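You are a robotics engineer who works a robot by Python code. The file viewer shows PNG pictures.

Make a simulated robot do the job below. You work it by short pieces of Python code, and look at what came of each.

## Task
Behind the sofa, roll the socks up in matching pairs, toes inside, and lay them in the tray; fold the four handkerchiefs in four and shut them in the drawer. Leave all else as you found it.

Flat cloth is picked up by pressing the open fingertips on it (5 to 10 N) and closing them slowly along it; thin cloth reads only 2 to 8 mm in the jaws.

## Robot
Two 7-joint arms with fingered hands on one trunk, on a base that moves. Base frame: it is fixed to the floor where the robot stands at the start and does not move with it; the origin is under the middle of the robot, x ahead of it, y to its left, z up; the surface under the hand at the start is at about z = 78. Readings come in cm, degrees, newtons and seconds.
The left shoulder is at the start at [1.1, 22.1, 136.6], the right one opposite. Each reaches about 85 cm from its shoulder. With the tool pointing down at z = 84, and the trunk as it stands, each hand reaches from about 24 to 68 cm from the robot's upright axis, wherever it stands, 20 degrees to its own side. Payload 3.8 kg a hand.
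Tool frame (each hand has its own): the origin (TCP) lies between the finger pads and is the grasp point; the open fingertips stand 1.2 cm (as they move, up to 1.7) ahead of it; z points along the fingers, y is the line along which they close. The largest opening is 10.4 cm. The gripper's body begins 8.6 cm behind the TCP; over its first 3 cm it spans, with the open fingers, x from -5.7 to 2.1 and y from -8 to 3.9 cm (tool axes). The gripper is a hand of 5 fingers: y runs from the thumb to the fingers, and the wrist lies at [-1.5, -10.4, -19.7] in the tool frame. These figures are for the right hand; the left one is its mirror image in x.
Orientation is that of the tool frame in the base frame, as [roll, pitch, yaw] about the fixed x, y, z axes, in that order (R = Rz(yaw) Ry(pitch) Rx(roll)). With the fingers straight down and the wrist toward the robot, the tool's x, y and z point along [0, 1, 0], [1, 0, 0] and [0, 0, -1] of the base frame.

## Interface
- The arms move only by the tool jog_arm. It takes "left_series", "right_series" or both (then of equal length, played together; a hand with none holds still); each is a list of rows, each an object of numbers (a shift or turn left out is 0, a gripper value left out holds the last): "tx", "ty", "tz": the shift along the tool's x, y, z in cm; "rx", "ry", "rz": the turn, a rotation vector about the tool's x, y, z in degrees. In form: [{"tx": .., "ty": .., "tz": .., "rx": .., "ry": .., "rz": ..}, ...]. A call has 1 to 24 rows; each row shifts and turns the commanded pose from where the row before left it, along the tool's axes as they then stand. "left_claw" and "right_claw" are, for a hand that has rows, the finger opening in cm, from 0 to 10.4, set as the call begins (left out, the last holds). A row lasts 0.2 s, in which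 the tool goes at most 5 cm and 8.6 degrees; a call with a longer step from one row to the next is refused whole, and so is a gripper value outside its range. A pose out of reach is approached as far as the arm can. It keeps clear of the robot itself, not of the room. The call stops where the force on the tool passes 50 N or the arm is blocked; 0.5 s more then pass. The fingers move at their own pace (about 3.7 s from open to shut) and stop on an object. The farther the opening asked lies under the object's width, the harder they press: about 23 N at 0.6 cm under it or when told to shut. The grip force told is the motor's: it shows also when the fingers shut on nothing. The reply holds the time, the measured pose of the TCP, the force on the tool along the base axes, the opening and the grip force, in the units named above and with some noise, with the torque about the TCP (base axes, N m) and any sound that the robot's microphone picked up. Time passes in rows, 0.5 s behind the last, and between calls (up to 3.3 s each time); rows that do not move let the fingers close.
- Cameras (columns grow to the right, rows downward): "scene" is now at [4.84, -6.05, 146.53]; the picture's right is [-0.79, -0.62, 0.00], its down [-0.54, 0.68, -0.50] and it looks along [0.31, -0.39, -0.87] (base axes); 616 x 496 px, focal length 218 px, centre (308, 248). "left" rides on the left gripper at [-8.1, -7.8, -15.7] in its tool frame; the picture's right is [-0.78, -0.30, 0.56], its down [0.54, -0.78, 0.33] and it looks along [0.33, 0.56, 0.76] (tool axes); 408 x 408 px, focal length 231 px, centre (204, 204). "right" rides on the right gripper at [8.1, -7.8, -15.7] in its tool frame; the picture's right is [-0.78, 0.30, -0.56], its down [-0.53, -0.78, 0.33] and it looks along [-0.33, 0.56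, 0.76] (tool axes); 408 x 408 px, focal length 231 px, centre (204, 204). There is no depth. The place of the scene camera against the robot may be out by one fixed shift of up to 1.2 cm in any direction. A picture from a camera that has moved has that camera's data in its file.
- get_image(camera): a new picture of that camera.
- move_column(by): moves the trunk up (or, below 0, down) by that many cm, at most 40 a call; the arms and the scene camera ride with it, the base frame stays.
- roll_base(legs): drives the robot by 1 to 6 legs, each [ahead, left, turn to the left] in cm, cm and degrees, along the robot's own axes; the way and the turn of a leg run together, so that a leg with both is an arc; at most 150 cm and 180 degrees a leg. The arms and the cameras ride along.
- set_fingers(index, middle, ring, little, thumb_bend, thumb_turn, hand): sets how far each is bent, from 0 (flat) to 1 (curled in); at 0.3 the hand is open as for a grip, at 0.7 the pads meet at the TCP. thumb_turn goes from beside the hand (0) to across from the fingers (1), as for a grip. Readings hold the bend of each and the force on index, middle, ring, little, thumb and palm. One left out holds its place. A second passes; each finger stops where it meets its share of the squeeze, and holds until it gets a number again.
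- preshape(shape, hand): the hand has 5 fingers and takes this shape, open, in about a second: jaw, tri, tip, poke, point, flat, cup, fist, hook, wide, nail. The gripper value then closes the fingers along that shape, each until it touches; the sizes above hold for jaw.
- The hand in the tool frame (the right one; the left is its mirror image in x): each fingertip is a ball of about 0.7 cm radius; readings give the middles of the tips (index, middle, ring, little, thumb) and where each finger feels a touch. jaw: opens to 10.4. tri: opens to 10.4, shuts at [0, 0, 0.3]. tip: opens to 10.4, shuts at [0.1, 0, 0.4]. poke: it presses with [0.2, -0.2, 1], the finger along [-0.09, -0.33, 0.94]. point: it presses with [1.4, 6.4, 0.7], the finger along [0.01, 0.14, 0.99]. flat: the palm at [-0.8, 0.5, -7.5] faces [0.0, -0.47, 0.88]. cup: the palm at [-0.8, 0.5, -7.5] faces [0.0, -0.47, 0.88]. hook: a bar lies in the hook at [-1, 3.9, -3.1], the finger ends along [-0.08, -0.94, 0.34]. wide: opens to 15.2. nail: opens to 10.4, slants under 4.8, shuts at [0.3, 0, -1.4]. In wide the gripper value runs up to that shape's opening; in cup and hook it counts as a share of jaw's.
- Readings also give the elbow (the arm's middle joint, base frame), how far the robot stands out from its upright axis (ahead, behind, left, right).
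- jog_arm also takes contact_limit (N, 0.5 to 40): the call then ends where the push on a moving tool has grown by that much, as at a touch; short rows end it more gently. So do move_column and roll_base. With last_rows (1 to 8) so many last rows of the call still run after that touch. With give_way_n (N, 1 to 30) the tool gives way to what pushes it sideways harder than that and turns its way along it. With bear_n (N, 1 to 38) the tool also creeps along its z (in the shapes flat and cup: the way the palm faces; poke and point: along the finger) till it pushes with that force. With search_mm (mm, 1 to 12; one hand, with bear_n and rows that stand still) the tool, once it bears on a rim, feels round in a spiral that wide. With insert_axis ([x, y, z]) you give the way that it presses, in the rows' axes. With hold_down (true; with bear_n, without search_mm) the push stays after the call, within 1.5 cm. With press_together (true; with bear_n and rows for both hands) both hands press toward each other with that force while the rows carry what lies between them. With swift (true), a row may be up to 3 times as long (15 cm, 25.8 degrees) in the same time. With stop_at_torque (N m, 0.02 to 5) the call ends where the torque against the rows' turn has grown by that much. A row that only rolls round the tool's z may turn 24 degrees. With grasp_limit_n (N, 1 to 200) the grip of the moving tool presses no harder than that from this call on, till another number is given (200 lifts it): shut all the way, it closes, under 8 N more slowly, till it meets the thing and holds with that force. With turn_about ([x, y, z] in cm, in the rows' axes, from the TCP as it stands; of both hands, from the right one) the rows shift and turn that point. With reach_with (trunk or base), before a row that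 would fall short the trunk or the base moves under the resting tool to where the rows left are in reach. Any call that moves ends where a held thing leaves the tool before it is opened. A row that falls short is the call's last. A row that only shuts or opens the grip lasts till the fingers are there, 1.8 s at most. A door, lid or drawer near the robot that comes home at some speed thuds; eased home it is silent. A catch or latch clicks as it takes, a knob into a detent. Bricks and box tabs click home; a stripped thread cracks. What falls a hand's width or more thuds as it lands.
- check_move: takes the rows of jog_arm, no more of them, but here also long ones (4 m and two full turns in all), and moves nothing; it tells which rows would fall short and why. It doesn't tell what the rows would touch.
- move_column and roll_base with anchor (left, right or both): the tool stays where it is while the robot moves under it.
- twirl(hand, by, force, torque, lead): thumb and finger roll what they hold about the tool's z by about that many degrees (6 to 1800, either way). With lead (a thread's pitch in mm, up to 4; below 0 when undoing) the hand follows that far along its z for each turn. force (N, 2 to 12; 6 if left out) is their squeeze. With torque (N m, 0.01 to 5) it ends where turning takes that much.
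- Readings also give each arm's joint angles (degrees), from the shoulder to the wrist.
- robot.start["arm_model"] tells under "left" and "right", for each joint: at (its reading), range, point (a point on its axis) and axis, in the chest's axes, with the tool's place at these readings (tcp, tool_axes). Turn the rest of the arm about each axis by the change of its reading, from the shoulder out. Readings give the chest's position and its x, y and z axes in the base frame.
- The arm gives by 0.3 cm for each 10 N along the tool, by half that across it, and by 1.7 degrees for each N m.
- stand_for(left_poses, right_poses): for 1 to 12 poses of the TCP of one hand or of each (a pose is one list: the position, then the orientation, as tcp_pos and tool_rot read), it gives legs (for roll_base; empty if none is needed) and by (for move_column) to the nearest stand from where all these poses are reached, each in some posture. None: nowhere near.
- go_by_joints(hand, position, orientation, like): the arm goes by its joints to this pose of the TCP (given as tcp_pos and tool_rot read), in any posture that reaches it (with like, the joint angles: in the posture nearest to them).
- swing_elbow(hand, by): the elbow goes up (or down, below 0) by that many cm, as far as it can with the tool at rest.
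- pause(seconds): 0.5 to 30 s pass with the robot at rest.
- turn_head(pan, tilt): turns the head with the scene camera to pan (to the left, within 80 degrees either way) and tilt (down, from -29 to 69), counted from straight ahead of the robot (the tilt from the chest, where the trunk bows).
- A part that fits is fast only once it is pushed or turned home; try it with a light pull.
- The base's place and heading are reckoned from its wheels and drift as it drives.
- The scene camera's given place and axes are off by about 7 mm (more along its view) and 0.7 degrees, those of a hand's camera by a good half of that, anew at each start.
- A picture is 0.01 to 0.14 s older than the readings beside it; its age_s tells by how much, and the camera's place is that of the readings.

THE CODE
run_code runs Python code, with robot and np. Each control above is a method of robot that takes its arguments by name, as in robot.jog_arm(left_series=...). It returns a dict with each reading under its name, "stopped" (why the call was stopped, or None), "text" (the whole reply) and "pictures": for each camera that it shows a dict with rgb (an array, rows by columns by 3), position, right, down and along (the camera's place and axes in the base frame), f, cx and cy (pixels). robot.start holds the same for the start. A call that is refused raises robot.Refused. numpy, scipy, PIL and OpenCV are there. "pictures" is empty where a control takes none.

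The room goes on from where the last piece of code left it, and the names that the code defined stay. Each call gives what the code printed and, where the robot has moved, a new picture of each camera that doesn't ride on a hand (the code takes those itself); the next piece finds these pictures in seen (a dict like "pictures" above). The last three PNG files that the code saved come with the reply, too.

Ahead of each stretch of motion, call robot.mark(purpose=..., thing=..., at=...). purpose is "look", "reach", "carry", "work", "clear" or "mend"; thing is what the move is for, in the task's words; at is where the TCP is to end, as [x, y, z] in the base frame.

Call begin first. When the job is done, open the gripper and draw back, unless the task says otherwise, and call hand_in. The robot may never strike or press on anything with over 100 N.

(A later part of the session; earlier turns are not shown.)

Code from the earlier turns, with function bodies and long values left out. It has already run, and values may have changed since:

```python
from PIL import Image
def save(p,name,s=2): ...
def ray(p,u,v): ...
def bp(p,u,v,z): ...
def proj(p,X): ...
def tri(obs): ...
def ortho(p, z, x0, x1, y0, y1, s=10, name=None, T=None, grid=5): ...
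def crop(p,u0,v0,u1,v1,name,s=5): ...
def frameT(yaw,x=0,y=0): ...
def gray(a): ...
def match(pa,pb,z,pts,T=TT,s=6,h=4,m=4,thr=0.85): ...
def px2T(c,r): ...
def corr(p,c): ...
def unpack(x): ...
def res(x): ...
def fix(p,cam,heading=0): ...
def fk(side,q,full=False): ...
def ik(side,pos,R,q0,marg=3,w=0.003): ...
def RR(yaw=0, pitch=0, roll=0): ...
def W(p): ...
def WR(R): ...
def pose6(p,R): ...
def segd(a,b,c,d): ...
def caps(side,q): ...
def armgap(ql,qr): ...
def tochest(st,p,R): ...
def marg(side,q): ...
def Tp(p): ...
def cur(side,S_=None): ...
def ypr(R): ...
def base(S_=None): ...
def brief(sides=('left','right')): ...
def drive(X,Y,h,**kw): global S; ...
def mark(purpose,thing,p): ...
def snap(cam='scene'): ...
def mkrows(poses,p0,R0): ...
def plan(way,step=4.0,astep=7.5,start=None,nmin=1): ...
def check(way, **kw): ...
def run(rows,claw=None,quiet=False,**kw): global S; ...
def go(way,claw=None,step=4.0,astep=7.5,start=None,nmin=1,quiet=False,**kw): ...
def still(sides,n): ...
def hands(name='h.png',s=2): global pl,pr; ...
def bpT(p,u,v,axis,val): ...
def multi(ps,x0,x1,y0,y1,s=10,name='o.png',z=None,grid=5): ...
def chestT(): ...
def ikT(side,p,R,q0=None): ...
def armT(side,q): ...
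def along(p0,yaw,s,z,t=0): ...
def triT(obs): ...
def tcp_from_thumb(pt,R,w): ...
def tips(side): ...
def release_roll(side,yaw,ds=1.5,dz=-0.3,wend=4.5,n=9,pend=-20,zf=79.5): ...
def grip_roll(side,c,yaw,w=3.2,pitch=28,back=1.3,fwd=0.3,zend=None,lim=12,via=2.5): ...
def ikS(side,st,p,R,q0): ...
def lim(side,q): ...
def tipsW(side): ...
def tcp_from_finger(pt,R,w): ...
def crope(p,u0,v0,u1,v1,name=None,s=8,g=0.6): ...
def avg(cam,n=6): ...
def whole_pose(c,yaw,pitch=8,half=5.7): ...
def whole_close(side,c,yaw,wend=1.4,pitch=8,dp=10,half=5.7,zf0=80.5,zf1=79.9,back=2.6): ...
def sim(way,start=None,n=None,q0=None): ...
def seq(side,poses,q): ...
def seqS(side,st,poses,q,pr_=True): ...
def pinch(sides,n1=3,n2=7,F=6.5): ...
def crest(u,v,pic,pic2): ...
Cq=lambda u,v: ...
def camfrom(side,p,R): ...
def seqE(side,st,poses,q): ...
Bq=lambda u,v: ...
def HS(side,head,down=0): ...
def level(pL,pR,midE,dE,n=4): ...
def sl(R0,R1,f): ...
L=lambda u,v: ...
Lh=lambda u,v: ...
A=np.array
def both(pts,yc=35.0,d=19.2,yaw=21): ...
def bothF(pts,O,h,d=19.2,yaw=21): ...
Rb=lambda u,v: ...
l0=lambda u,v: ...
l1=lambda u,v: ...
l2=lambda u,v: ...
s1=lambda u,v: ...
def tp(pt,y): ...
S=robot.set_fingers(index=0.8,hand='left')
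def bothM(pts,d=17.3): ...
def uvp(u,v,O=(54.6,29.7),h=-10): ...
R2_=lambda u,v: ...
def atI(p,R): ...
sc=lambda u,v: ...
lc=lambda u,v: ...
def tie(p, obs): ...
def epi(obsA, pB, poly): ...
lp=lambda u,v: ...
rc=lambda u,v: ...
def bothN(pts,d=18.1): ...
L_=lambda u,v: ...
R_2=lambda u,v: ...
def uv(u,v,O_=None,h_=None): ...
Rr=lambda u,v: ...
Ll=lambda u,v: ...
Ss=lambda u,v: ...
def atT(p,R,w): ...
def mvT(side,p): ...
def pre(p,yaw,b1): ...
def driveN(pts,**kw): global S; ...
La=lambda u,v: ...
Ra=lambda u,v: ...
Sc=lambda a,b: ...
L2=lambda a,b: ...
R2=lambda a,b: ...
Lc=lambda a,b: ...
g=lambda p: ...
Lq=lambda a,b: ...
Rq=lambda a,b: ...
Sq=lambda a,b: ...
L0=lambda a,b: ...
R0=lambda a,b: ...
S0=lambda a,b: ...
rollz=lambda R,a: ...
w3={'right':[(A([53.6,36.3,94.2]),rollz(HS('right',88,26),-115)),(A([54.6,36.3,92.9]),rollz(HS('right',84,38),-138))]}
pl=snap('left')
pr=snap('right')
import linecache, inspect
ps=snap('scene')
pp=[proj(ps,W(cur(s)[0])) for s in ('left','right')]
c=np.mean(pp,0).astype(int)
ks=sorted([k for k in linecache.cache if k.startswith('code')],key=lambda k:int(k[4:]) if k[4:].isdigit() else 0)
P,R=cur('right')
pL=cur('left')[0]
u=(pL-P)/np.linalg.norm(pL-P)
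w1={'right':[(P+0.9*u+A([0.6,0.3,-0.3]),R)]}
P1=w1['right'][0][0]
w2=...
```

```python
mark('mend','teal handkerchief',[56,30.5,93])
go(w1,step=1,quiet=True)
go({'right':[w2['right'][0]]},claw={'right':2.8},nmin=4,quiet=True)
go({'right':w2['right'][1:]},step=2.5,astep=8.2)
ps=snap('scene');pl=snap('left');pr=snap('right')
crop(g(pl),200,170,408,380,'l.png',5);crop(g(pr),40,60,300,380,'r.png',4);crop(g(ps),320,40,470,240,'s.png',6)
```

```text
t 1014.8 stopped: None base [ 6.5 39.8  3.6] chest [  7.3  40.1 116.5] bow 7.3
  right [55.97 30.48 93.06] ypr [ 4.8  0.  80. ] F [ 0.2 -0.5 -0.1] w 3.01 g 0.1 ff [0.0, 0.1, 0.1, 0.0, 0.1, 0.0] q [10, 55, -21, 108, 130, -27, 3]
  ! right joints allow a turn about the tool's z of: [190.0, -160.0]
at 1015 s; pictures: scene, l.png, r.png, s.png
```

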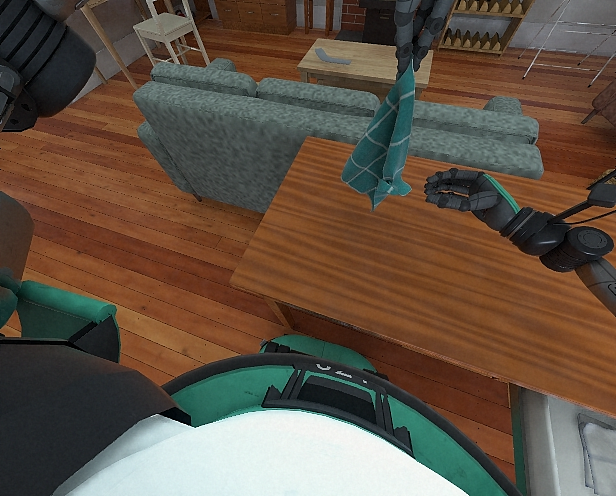

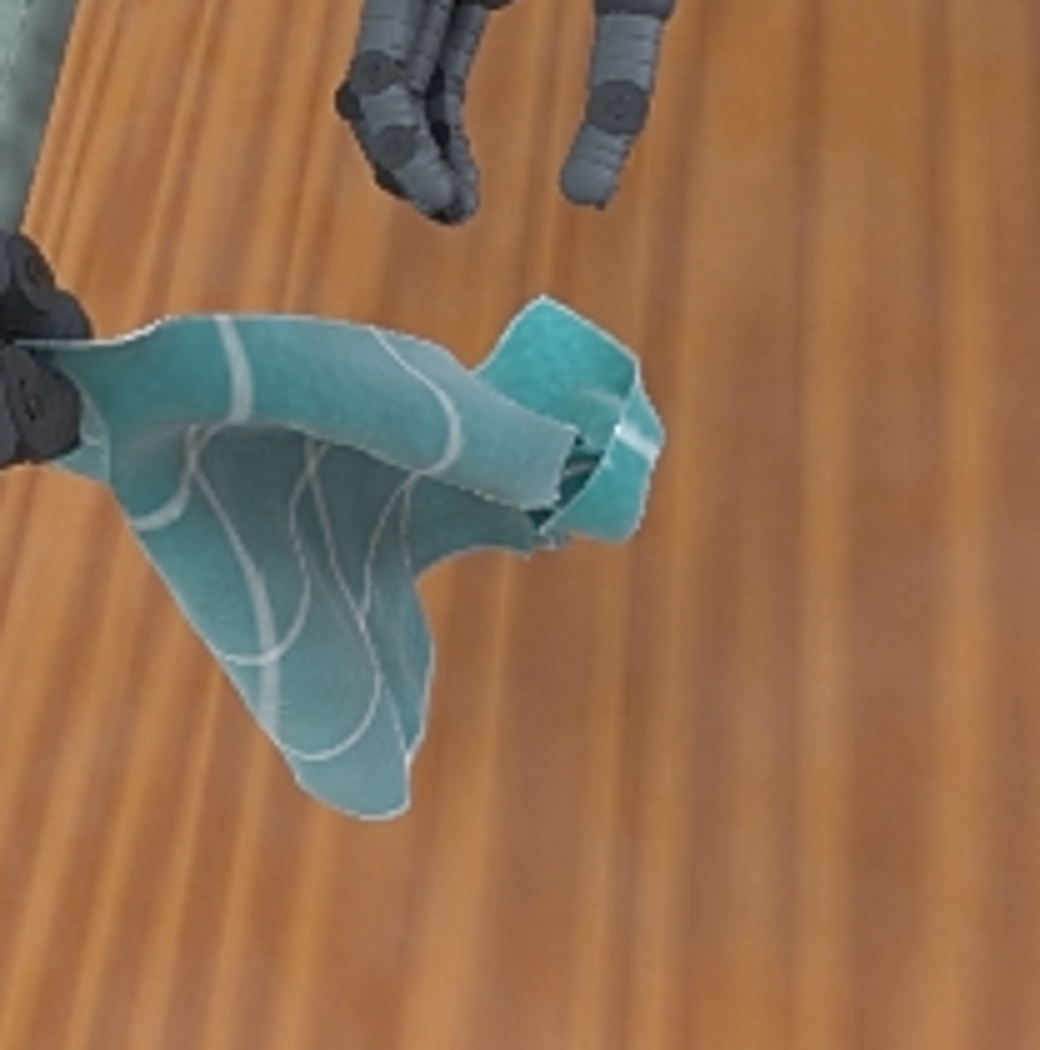

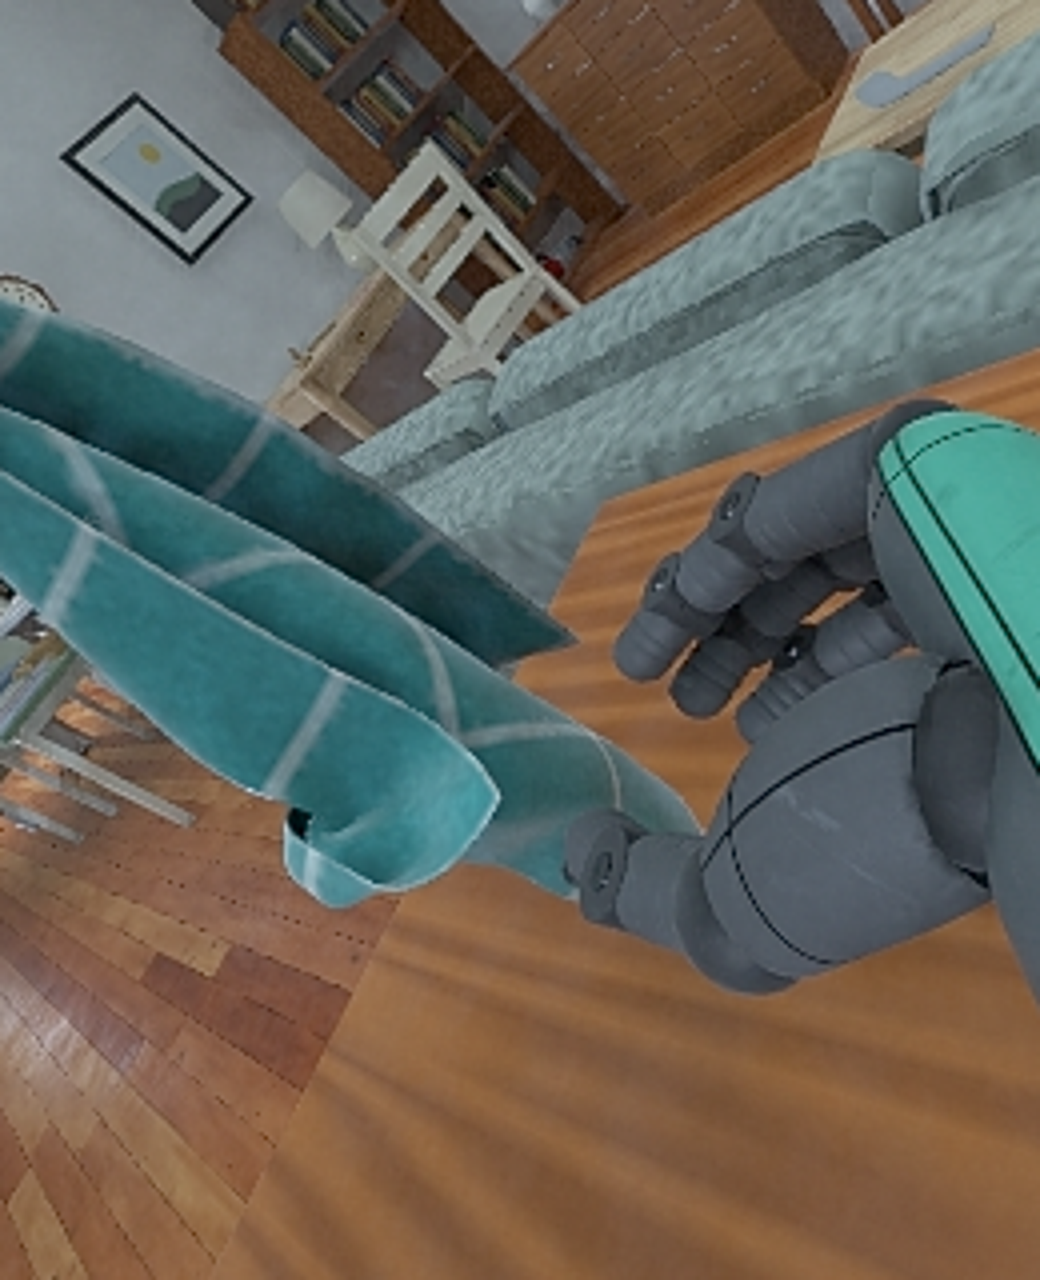

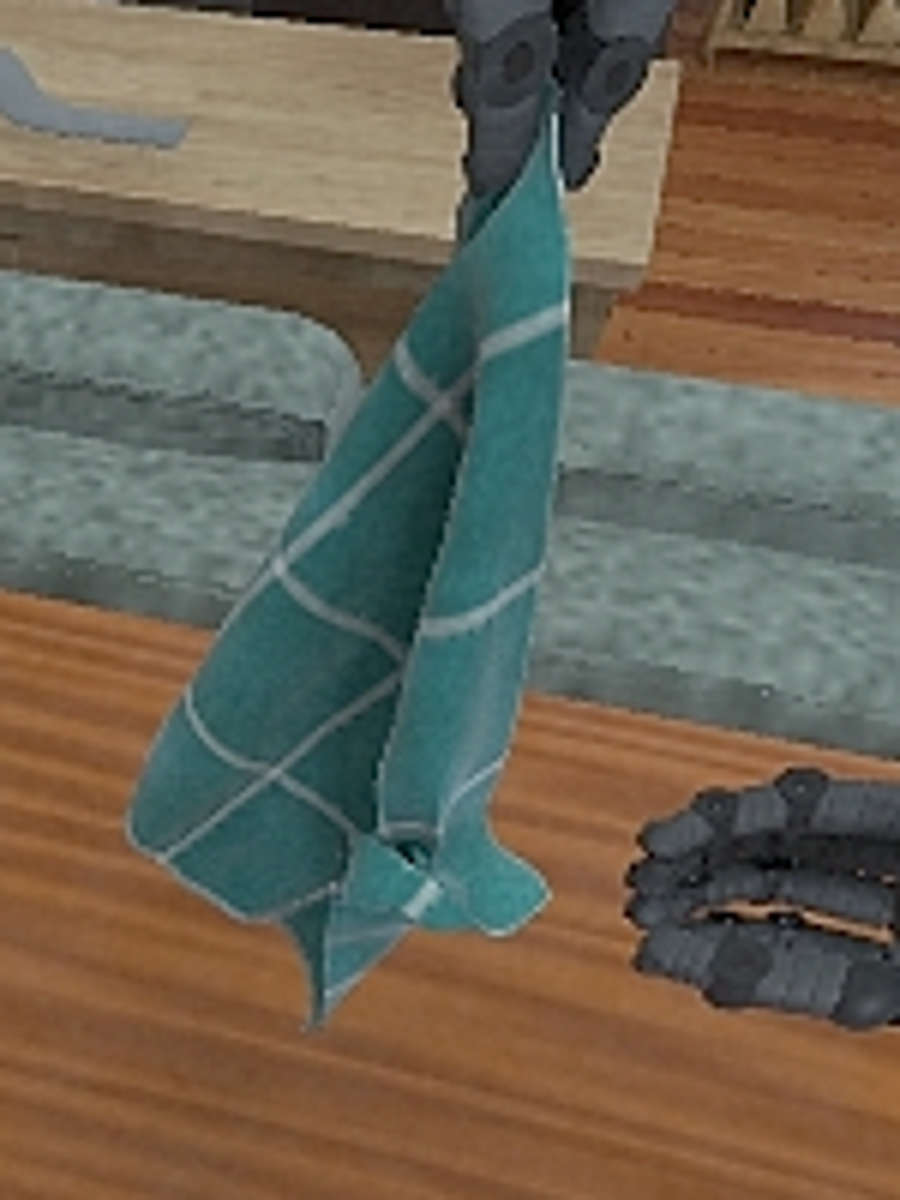

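```python
L=lambda x,y:(pl,200+x/5,170+y/5);Rr=lambda x,y:(pr,40+x/4,60+y/4);Sc=lambda x,y:(ps,320+x/6,40+y/6)
F_={'C1':[L(543,297),Rr(498,800),Sc(550,895)],'h2bend':[L(637,360),Rr(385,888),Sc(500,935)],'h2_6':[L(622,425),Rr(312,850),Sc(438,885)],
'h1_18':[Rr(342,677),Sc(503,755)],'h1_12':[L(378,328),Rr(97,535),Sc(542,570)],'h1_6':[L(222,317),Sc(567,312)],'h1_21':[Rr(460,745),Sc(497,845),L(478,372)],'cuffbot':[L(660,445),Rr(312,895),Sc(412,918)],'h2_8':[L(540,530),Rr(290,812),Sc(357,838)]}
for k,v in F_.items():
    print(k,triT(v),triT(v[:2]) if len(v)>2 else '')
print(tips('right').round(1))
crop(g(pr),90,210,200,300,'r.png',10);crop(g(pl),280,215,350,295,'l.png',12);crop(g(ps),365,155,425,215,'s.png',15)
```

```text
C1 (array([54.87, 34.45, 93.37]), np.float64(2.2)) (array([54.89, 34.3 , 93.59]), np.float64(2.7))
h2bend (array([52.27, 36.08, 93.94]), np.float64(3.0)) (array([52.37, 36.06, 94.2 ]), np.float64(2.4))
h2_6 (array([52.47, 38.26, 95.12]), np.float64(2.2)) (array([52.53, 38.08, 95.35]), np.float64(1.4))
h1_18 (array([56.07, 37.65, 97.03]), np.float64(0.3)) 
h1_12 (array([ 56.14,  38.52, 103.09]), np.float64(2.4)) (array([ 56.12,  38.33, 103.09]), np.float64(2.2))
h1_6 (array([ 57.04,  40.17, 108.92]), np.float64(2.4)) 
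h1_21 (array([56.22, 36.7 , 93.76]), np.float64(3.1)) (array([55.9 , 36.68, 93.81]), np.float64(0.6))
cuffbot (array([51.65, 38.62, 94.4 ]), np.float64(3.3)) (array([51.73, 38.32, 94.71]), np.float64(1.7))
h2_8 (array([53.76, 41.11, 95.14]), np.float64(5.3)) (array([53.82, 40.99, 95.37]), np.float64(4.8))
[[58.  31.2 93.5]
 [58.  30.8 91.9]
 [58.1 30.2 90.4]
 [58.4 28.8 89.2]
 [53.8 30.6 93. ]]
at 1015 s; pictures: r.png, l.png, s.png
```

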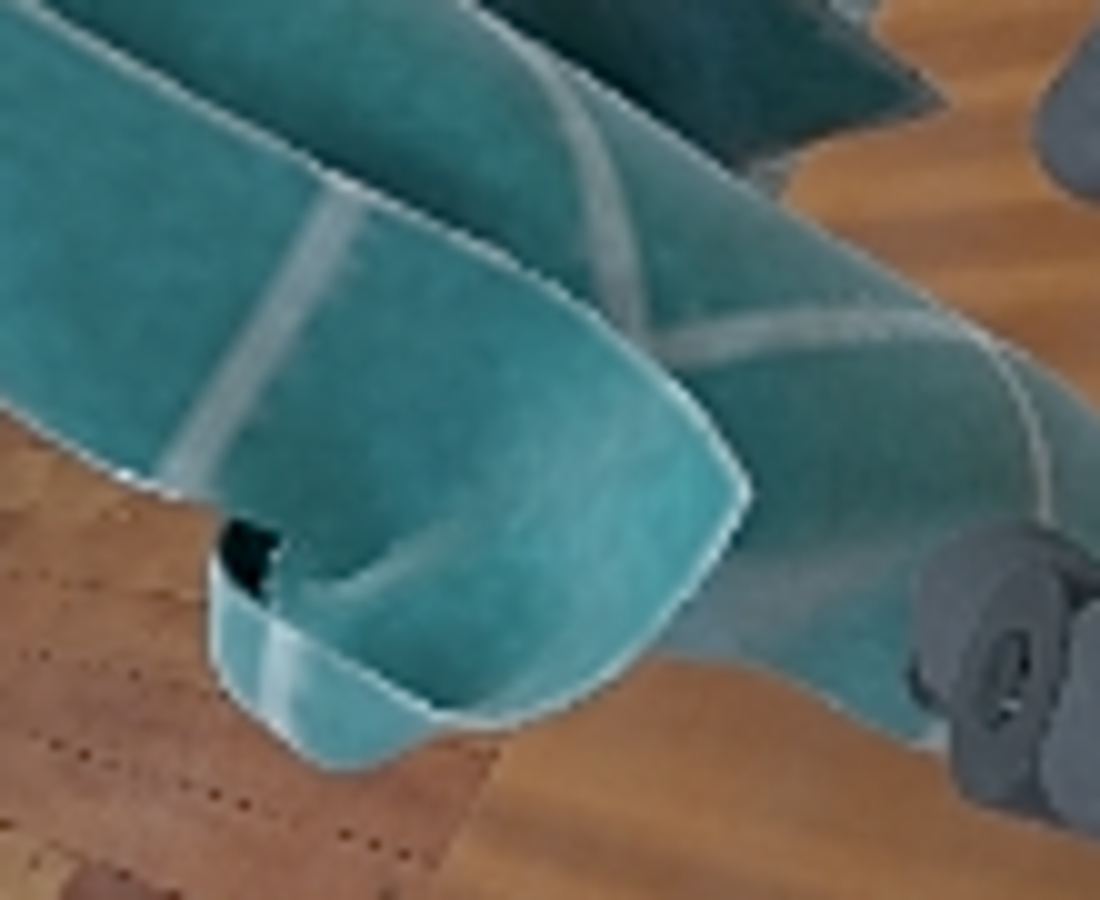

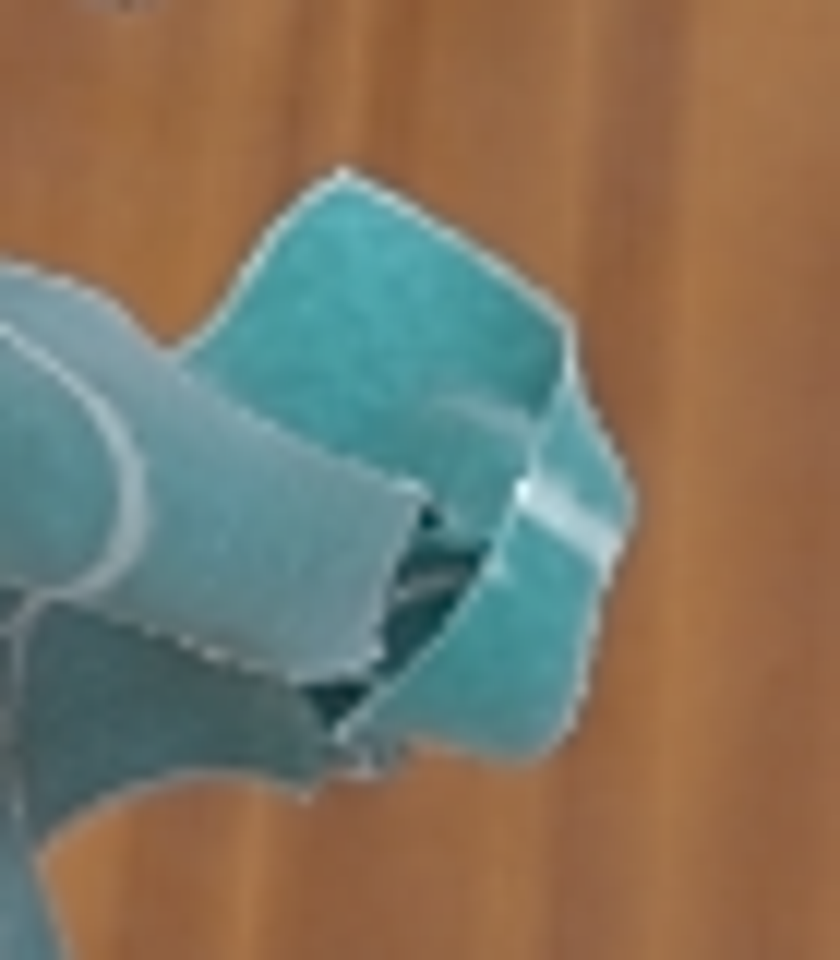

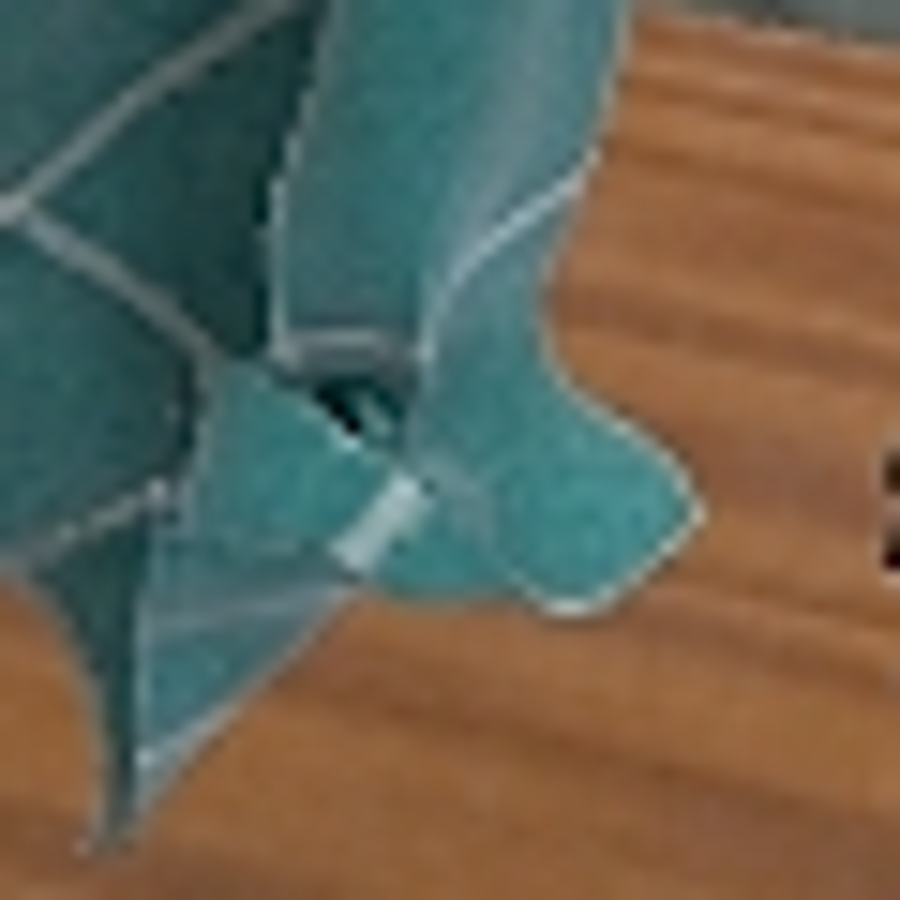

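```python
Gc=A([54.3,36.9,93.4]);Rg=rollz(HS('right',116,0),80);z_=Rg[:,2]
print(Rg.round(2),ypr(Rg))
way={'right':[(Gc-6.3*z_,rollz(HS('right',106,5),45)),(Gc-4.2*z_,Rg)]}
w2={'right':[(Gc-0.35*z_,Rg)]}
Q=sim({'right':way['right']+w2['right']},n=2)
print(robot.check_move(right_series=plan({'right':way['right']+w2['right']})['right'])['text'][:300])
pL,RL=cur('left')
lv=level(pL,Gc-0.35*z_,[60,41,107],19.3,4)
RLe=RR(-18,8,-22);RRe=RR(20,8,28)
wl={'left':[(a,sl(RL,RLe,(i+1)/4)) for i,(a,b) in enumerate(lv)],'right':[(b,sl(Rg,RRe,(i+1)/4)) for i,(a,b) in enumerate(lv)]}
Q2=sim(wl,start={'right':(Gc-0.35*z_,Rg)},q0=Q,n=2)
```

```text
[[ 0.89  0.16 -0.44]
 [ 0.43  0.08  0.9 ]
 [ 0.17 -0.98  0.  ]] [ 26. -80.  90.]
 0 r [56. 31. 93.] e0.0 36j5 [ 16  60 -27 108 128 -27  14] gap 18.9
 2 r [57. 31. 93.] e0.0 38j4 [ 28  63 -37 106 122 -33  36] gap 18.6
 4 r [57. 31. 93.] e0.0 42j4 [ 38  62 -43 102 118 -43  54] gap 18.3
 6 r [57. 31. 93.] e0.0 47j4 [ 46  59 -48  97 117 -55  67] gap 18.0
 8 r [57. 32. 93.] e0.0 46j6 [ 54  54 -52  90 117 -69  76] gap 17.6
10 r [56. 33. 93.] e0.0 34j6 [ 60  48 -56  82 118 -81  85] gap 16.8
11 r [54. 37. 93.] e0.0 38j6 [ 59  47 -57  87 117 -77  90] gap 15.2
every row is in reach
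right fingertips at the last pose, as now bent (base frame): [[64.5, 16.6, 91.4], [62.8, 16.4, 91.1], [61.3, 15.9, 90.8], [60.0, 14.5, 90.3], [63.2, 16.4, 95.5]]
 0 l [ 59.  43. 112.] e0.0 46j6 [101  33 -71  92  95 -69   4] r [55. 36. 94.] e0.0 38j6 [ 60  48 -56  89 114 -77  86] gap 15.2
 2 l [ 59.  45. 112.] e0.0 48j6 [100  37 -71  94  94 -67   8] r [55. 34. 95.] e0.0 39j6 [ 63  50 -56  92 108 -76  79] gap 14.8
 4 l [ 60.  47. 111.] e0.0 47j4 [ 99  41 -71  97  93 -65  13] r [56. 33. 97.] e0.0 40j6 [ 65  52 -54  96 103 -75  72] gap 15.3
 6 l [ 60.  48. 111.] e0.0 45j4 [ 98  44 -71  99  92 -63  18] r [57. 32. 99.] e0.0 42j6 [ 67  55 -53 100  98 -73  64] gap 15.8
 8 l [ 60.  49. 110.] e0.0 42j4 [ 96  48 -71 102  90 -61  23] r [ 58.  32. 101.] e0.0 40j4 [ 68  57 -52 104  93 -70  57] gap 15.8
10 l [ 60.  50. 109.] e0.0 40j4 [ 95  50 -71 104  88 -58  29] r [ 59.  31. 103.] e0.0 36j4 [ 70  58 -50 108  89 -66  50] gap 15.5
12 l [ 60.  50. 108.] e0.0 37j4 [ 93  52 -72 107  85 -56  36] r [ 60.  31. 106.] e0.0 33j4 [ 71  60 -49 111  84 -62  43] gap 15.4
13 l [ 60.  51. 107.] e0.0 36j4 [ 92  53 -72 108  83 -55  40] r [ 60.  31. 107.] e0.0 31j4 [ 71  60 -49 113  82 -59  38] gap 15.5
at 1015 s; pictures: scene
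```

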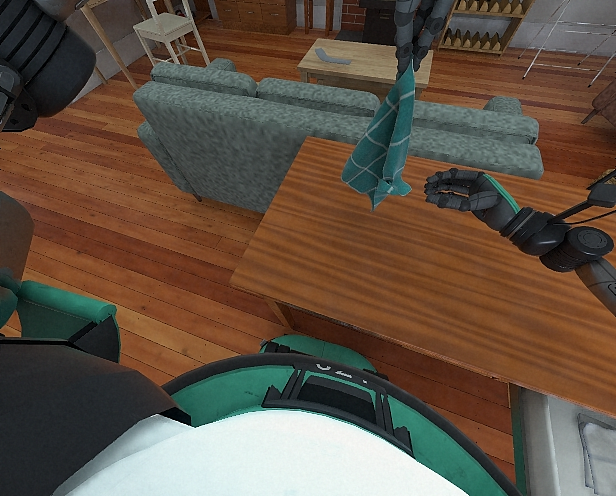

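```python
mark('reach','teal handkerchief',Gc-0.35*z_)
go(way,claw={'right':3.0},step=2.5,astep=8.2)
ps=snap('scene');pl=snap('left');pr=snap('right')
crop(g(pl),260,180,380,300,'l.png',8);crop(g(pr),100,150,260,310,'r.png',6);crop(g(ps),360,140,450,220,'s.png',11)
print(tips('right').round(1))
```

```text
t 1017.4 stopped: None base [ 6.5 39.8  3.6] chest [  7.3  40.2 116.6] bow 7.2
  right [56.14 33.16 93.46] ypr [ 25.5 -80.3  89.4] F [ 0.3 -0.5  0.4] w 3.15 g 0.0 ff [0.1, 0.1, 0.1, 0.0, 0.0, 0.0] q [61, 48, -57, 82, 119, -81, 85]
  ! right joints allow a turn about the tool's z of: [50.0, -160.0]
[[56.8 33.9 91.4]
 [55.3 33.2 91.1]
 [54.1 32.1 90.8]
 [53.4 30.5 90.3]
 [55.7 33.3 95.7]]
at 1018 s; pictures: scene, l.png, r.png, s.png
```

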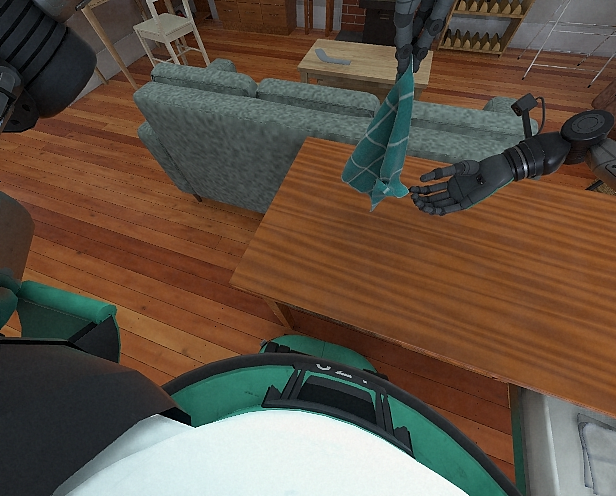

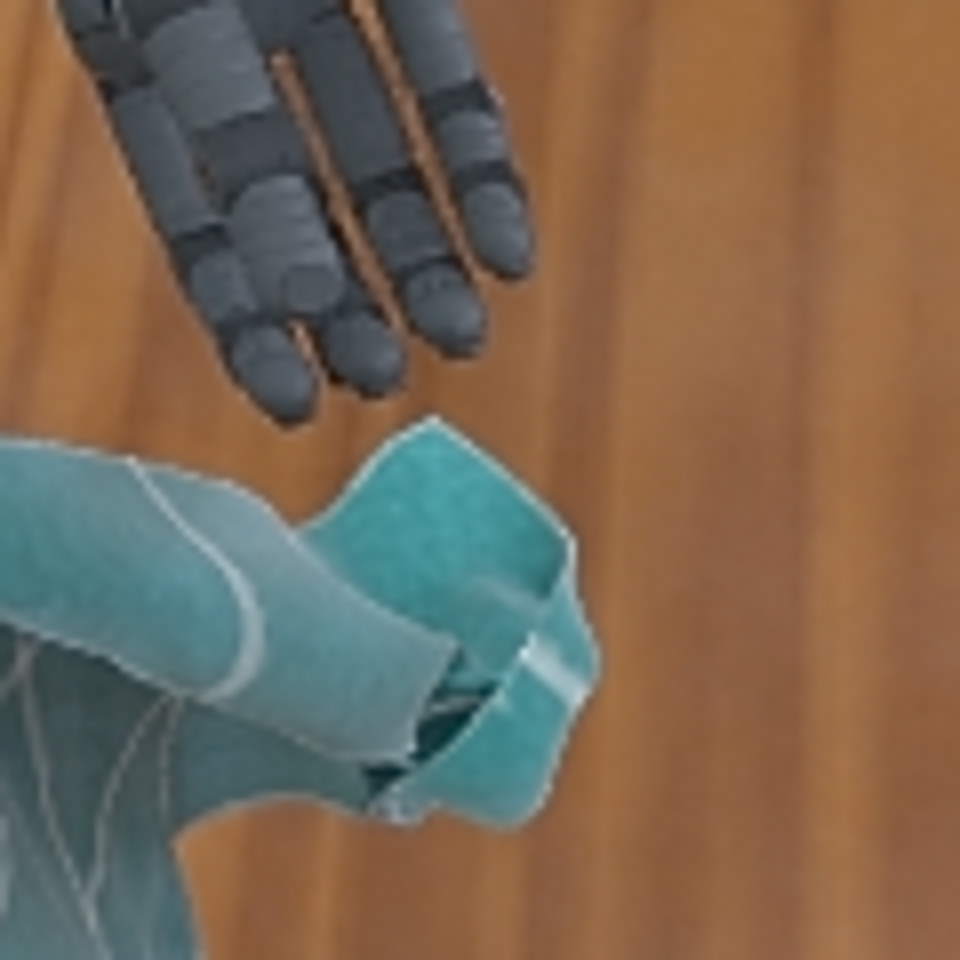

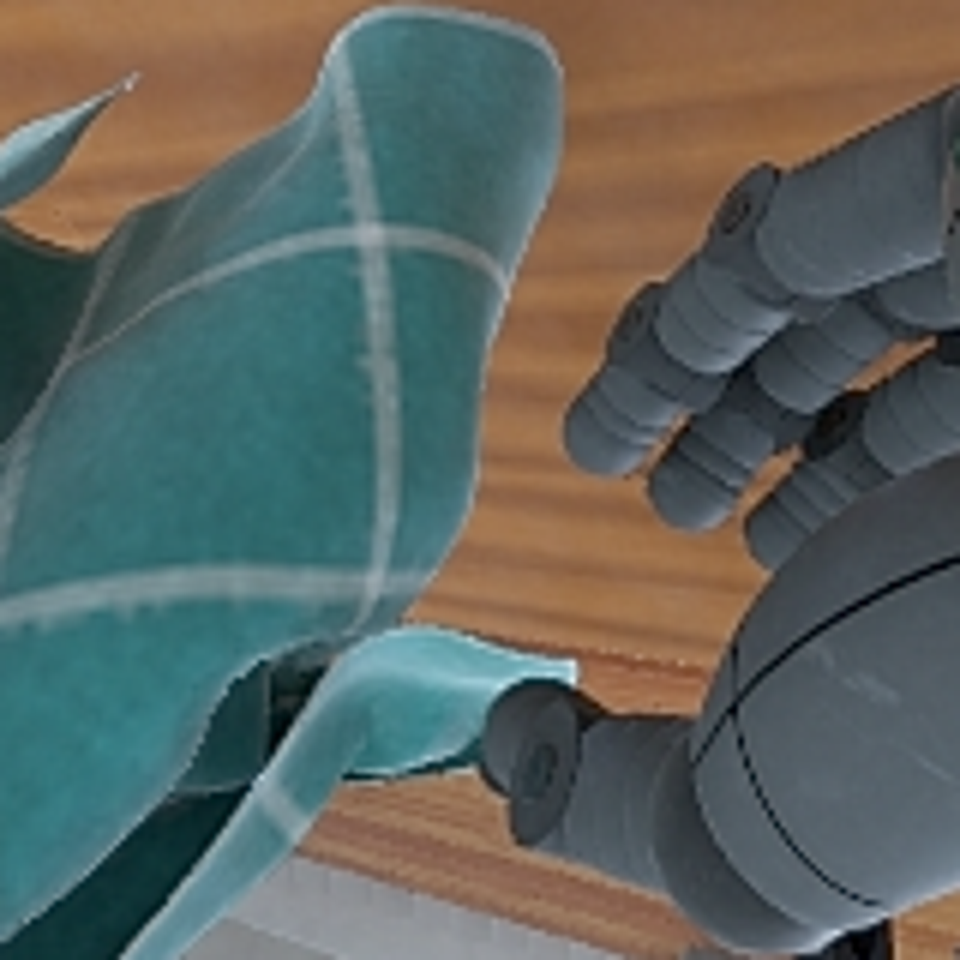

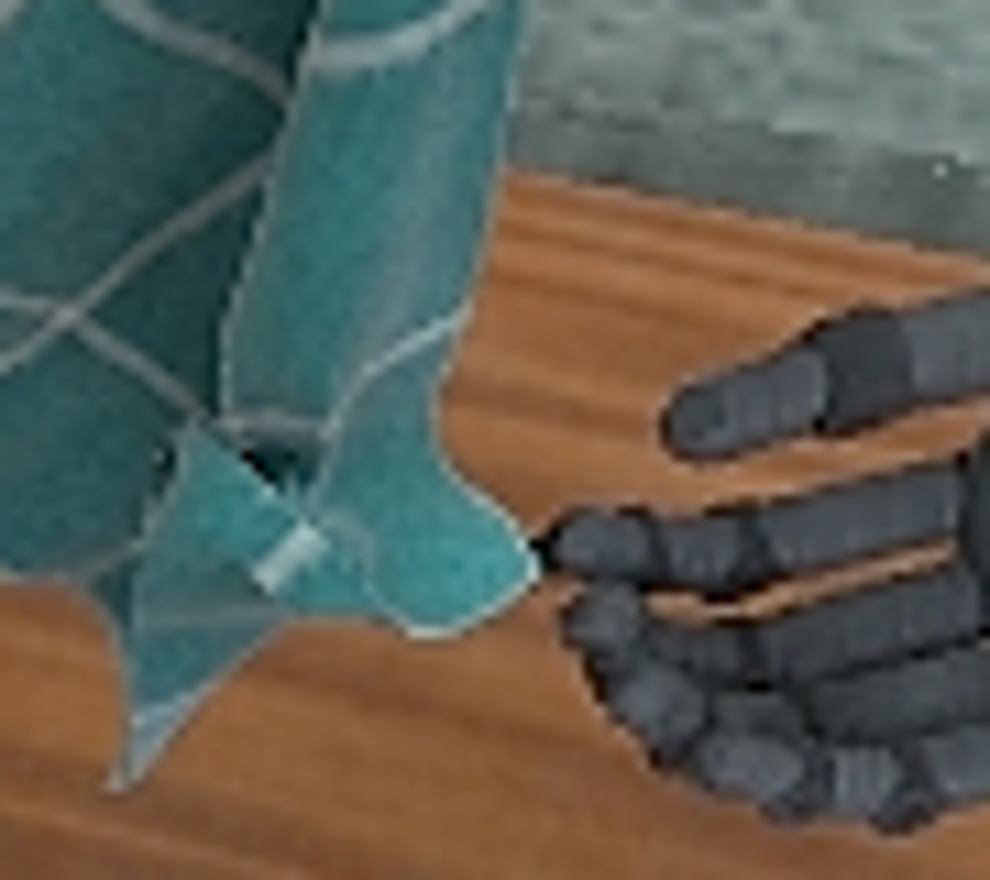

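```python
L=lambda x,y:(pl,260+x/8,180+y/8);Rr=lambda x,y:(pr,100+x/6,150+y/6);Sc=lambda x,y:(ps,360+x/11,140+y/11)
F_={'C1':[L(433,417),Rr(577,665),Sc(540,572)],'h2bend':[L(572,540),Sc(430,637)],'h1_21':[L(305,528),Rr(410,627),Sc(450,475)],'idx':[L(283,392),Rr(603,437),Sc(590,545)],'mid':[L(370,362),Rr(690,490),Sc(600,625)]}
for k,v in F_.items():
    print(k,triT(v),triT(v[:2]) if len(v)>2 else '')
for t in tips('right'): print(((proj(pl,W(t))-[260,180])*8).round(0),((proj(ps,W(t))-[360,140])*11).round(0),((proj(pr,W(t))-[100,150])*6).round(0))
print('G',((proj(pl,W(Gc))-[260,180])*8).round(0),((proj(ps,W(Gc))-[360,140])*11).round(0),((proj(pr,W(Gc))-[100,150])*6).round(0))
```

```text
C1 (array([54.2 , 34.73, 93.3 ]), np.float64(2.0)) (array([54.37, 34.53, 93.52]), np.float64(0.9))
h2bend (array([52.28, 36.48, 92.8 ]), np.float64(0.7)) 
h1_21 (array([55.73, 36.84, 93.87]), np.float64(4.1)) (array([55.93, 36.73, 94.19]), np.float64(3.4))
idx (array([57.23, 33.65, 91.42]), np.float64(2.2)) (array([57.39, 33.59, 91.69]), np.float64(1.5))
mid (array([55.75, 33.  , 91.03]), np.float64(2.4)) (array([55.98, 32.84, 91.4 ]), np.float64(0.8))
[321. 410.] [579. 543.] [601. 442.]
[411. 382.] [606. 620.] [691. 500.]
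[490. 339.] [649. 692.] [787. 545.]
[542. 269.] [726. 759.] [912. 561.]
[335. 300.] [709. 422.] [533. 751.]
G [432. 548.] [438. 527.] [458. 638.]
at 1018 s; pictures: none, as the robot has not moved
```

```python
Gc=A([53.75,37.1,93.3])
go({'right':[(Gc-0.35*z_,Rg)]},step=1.3)
ps=snap('scene');pl=snap('left');pr=snap('right')
crop(g(pl),260,180,380,300,'l.png',8);crop(g(pr),130,180,260,310,'r.png',7);crop(g(ps),360,140,450,220,'s.png',11)
print(tips('right').round(1))
```

```text
t 1019.0 stopped: None base [ 6.5 39.8  3.6] chest [  7.3  40.2 116.6] bow 7.2
  right [53.89 36.83 93.25] ypr [ 27.2 -79.5  91.1] F [ 0.3 -0.4  0. ] w 3.15 g 0.1 ff [0.1, 0.0, 0.0, 0.0, 0.0, 0.1] q [59, 48, -58, 89, 117, -75, 89]
  ! right joints allow a turn about the tool's z of: [70.0, -170.0]
[[54.6 37.6 91.2]
 [53.1 36.8 90.9]
 [51.9 35.8 90.6]
 [51.1 34.2 90. ]
 [53.4 36.9 95.5]]
at 1019 s; pictures: scene, l.png, r.png, s.png
```

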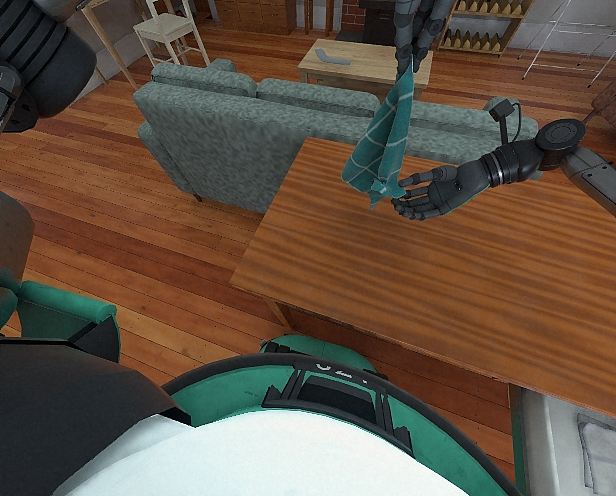

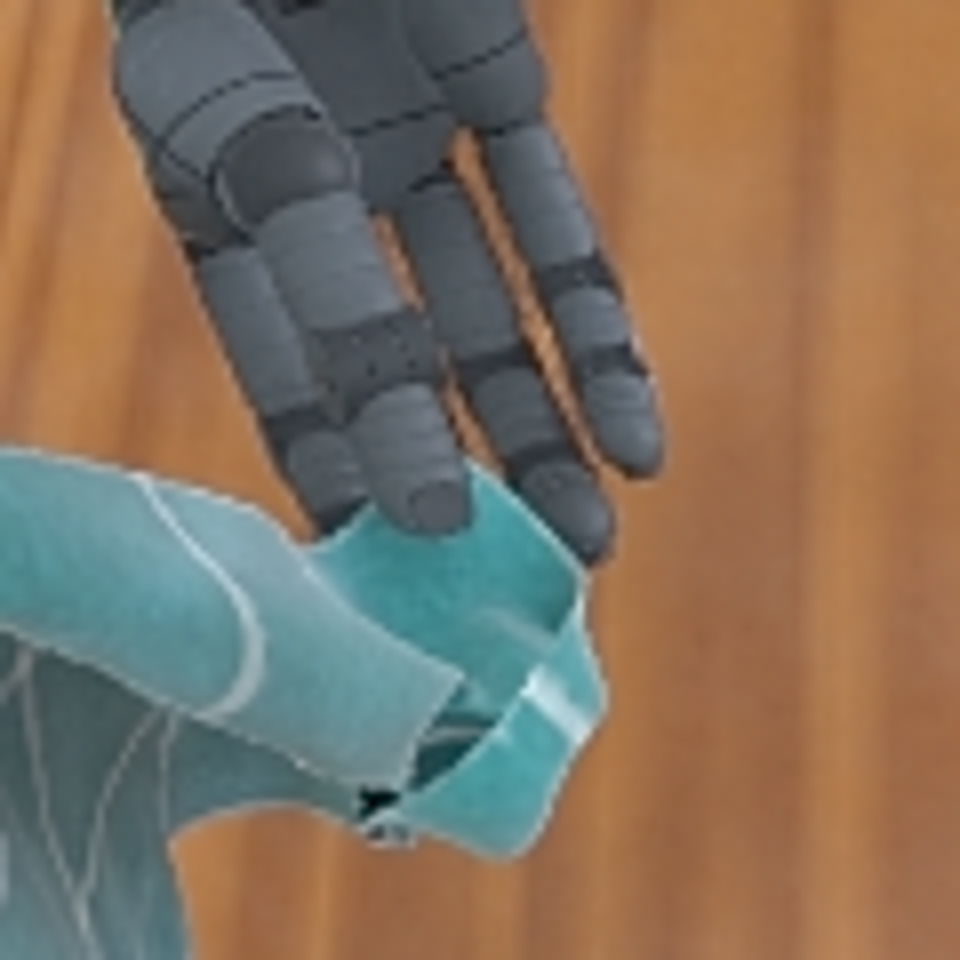

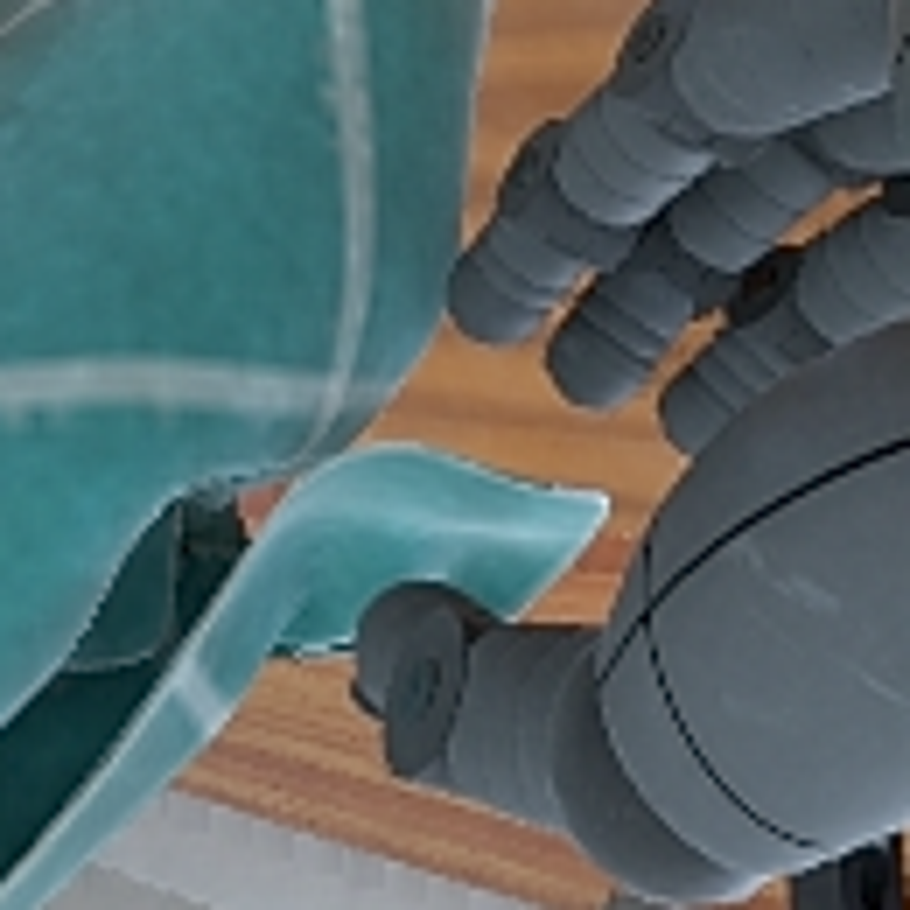

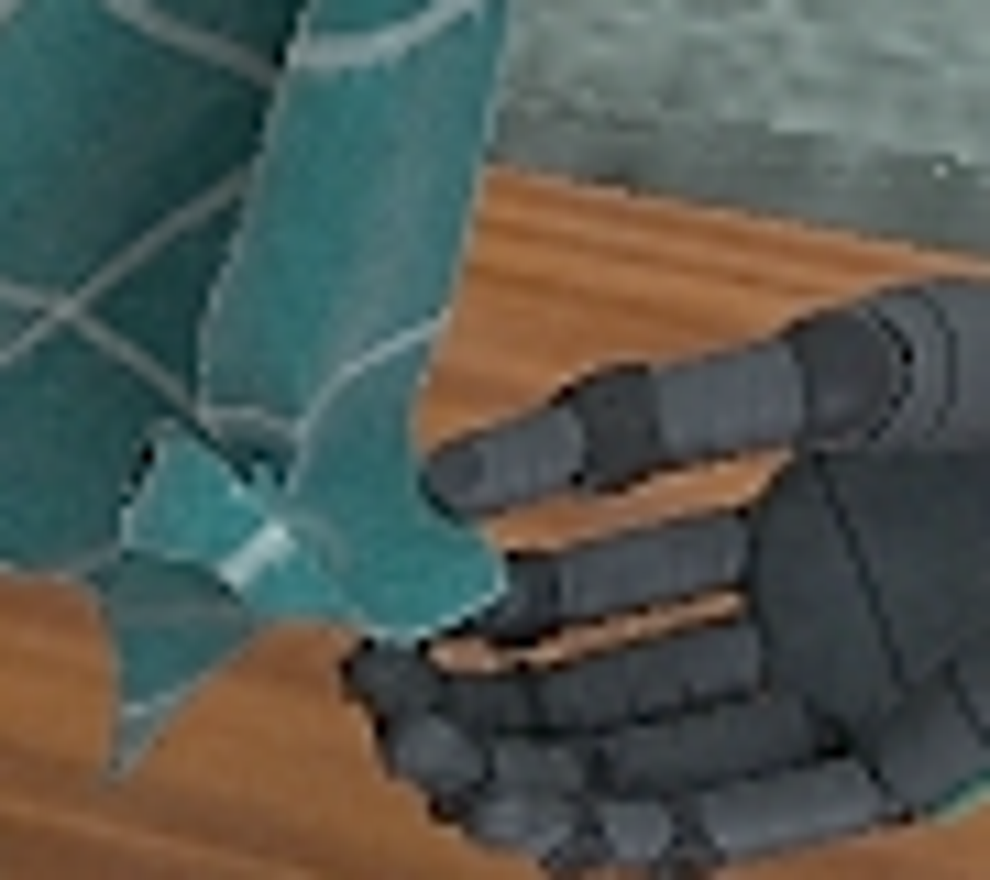

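```python
P,R=cur('right')
go({'right':[(P+A([-0.15,0.72,-0.05]),R)]},claw={'right':0},nmin=3,grasp_limit_n=13,quiet=True)
run(still(['right'],3))
print(S['right_fingertips'])
ps=snap('scene');pl=snap('left');pr=snap('right')
crop(g(pl),260,180,380,300,'l.png',8);crop(g(pr),130,180,260,310,'r.png',7);crop(g(ps),360,140,450,220,'s.png',11)
```

```text
t 1021.4 stopped: None base [ 6.5 39.8  3.6] chest [  7.3  40.2 116.6] bow 7.2
  right [53.78 37.55 93.19] ypr [ 26.2 -79.7  90. ] F [ 0.5 -0.6  0. ] w 0.0 g 13.2 ff [0.0, 0.0, 0.0, 0.0, 0.0, 0.1] q [59, 47, -58, 89, 117, -75, 90]
  ! right joints allow a turn about the tool's z of: [70.0, -170.0]
[[0.68, 0.4, 0.51], [-1.12, 0.16, 0.53], [-2.86, 0.01, -0.06], [-4.17, 0.16, -1.2], [0.03, -0.5, 0.34]]
at 1022 s; pictures: scene, l.png, r.png, s.png
```

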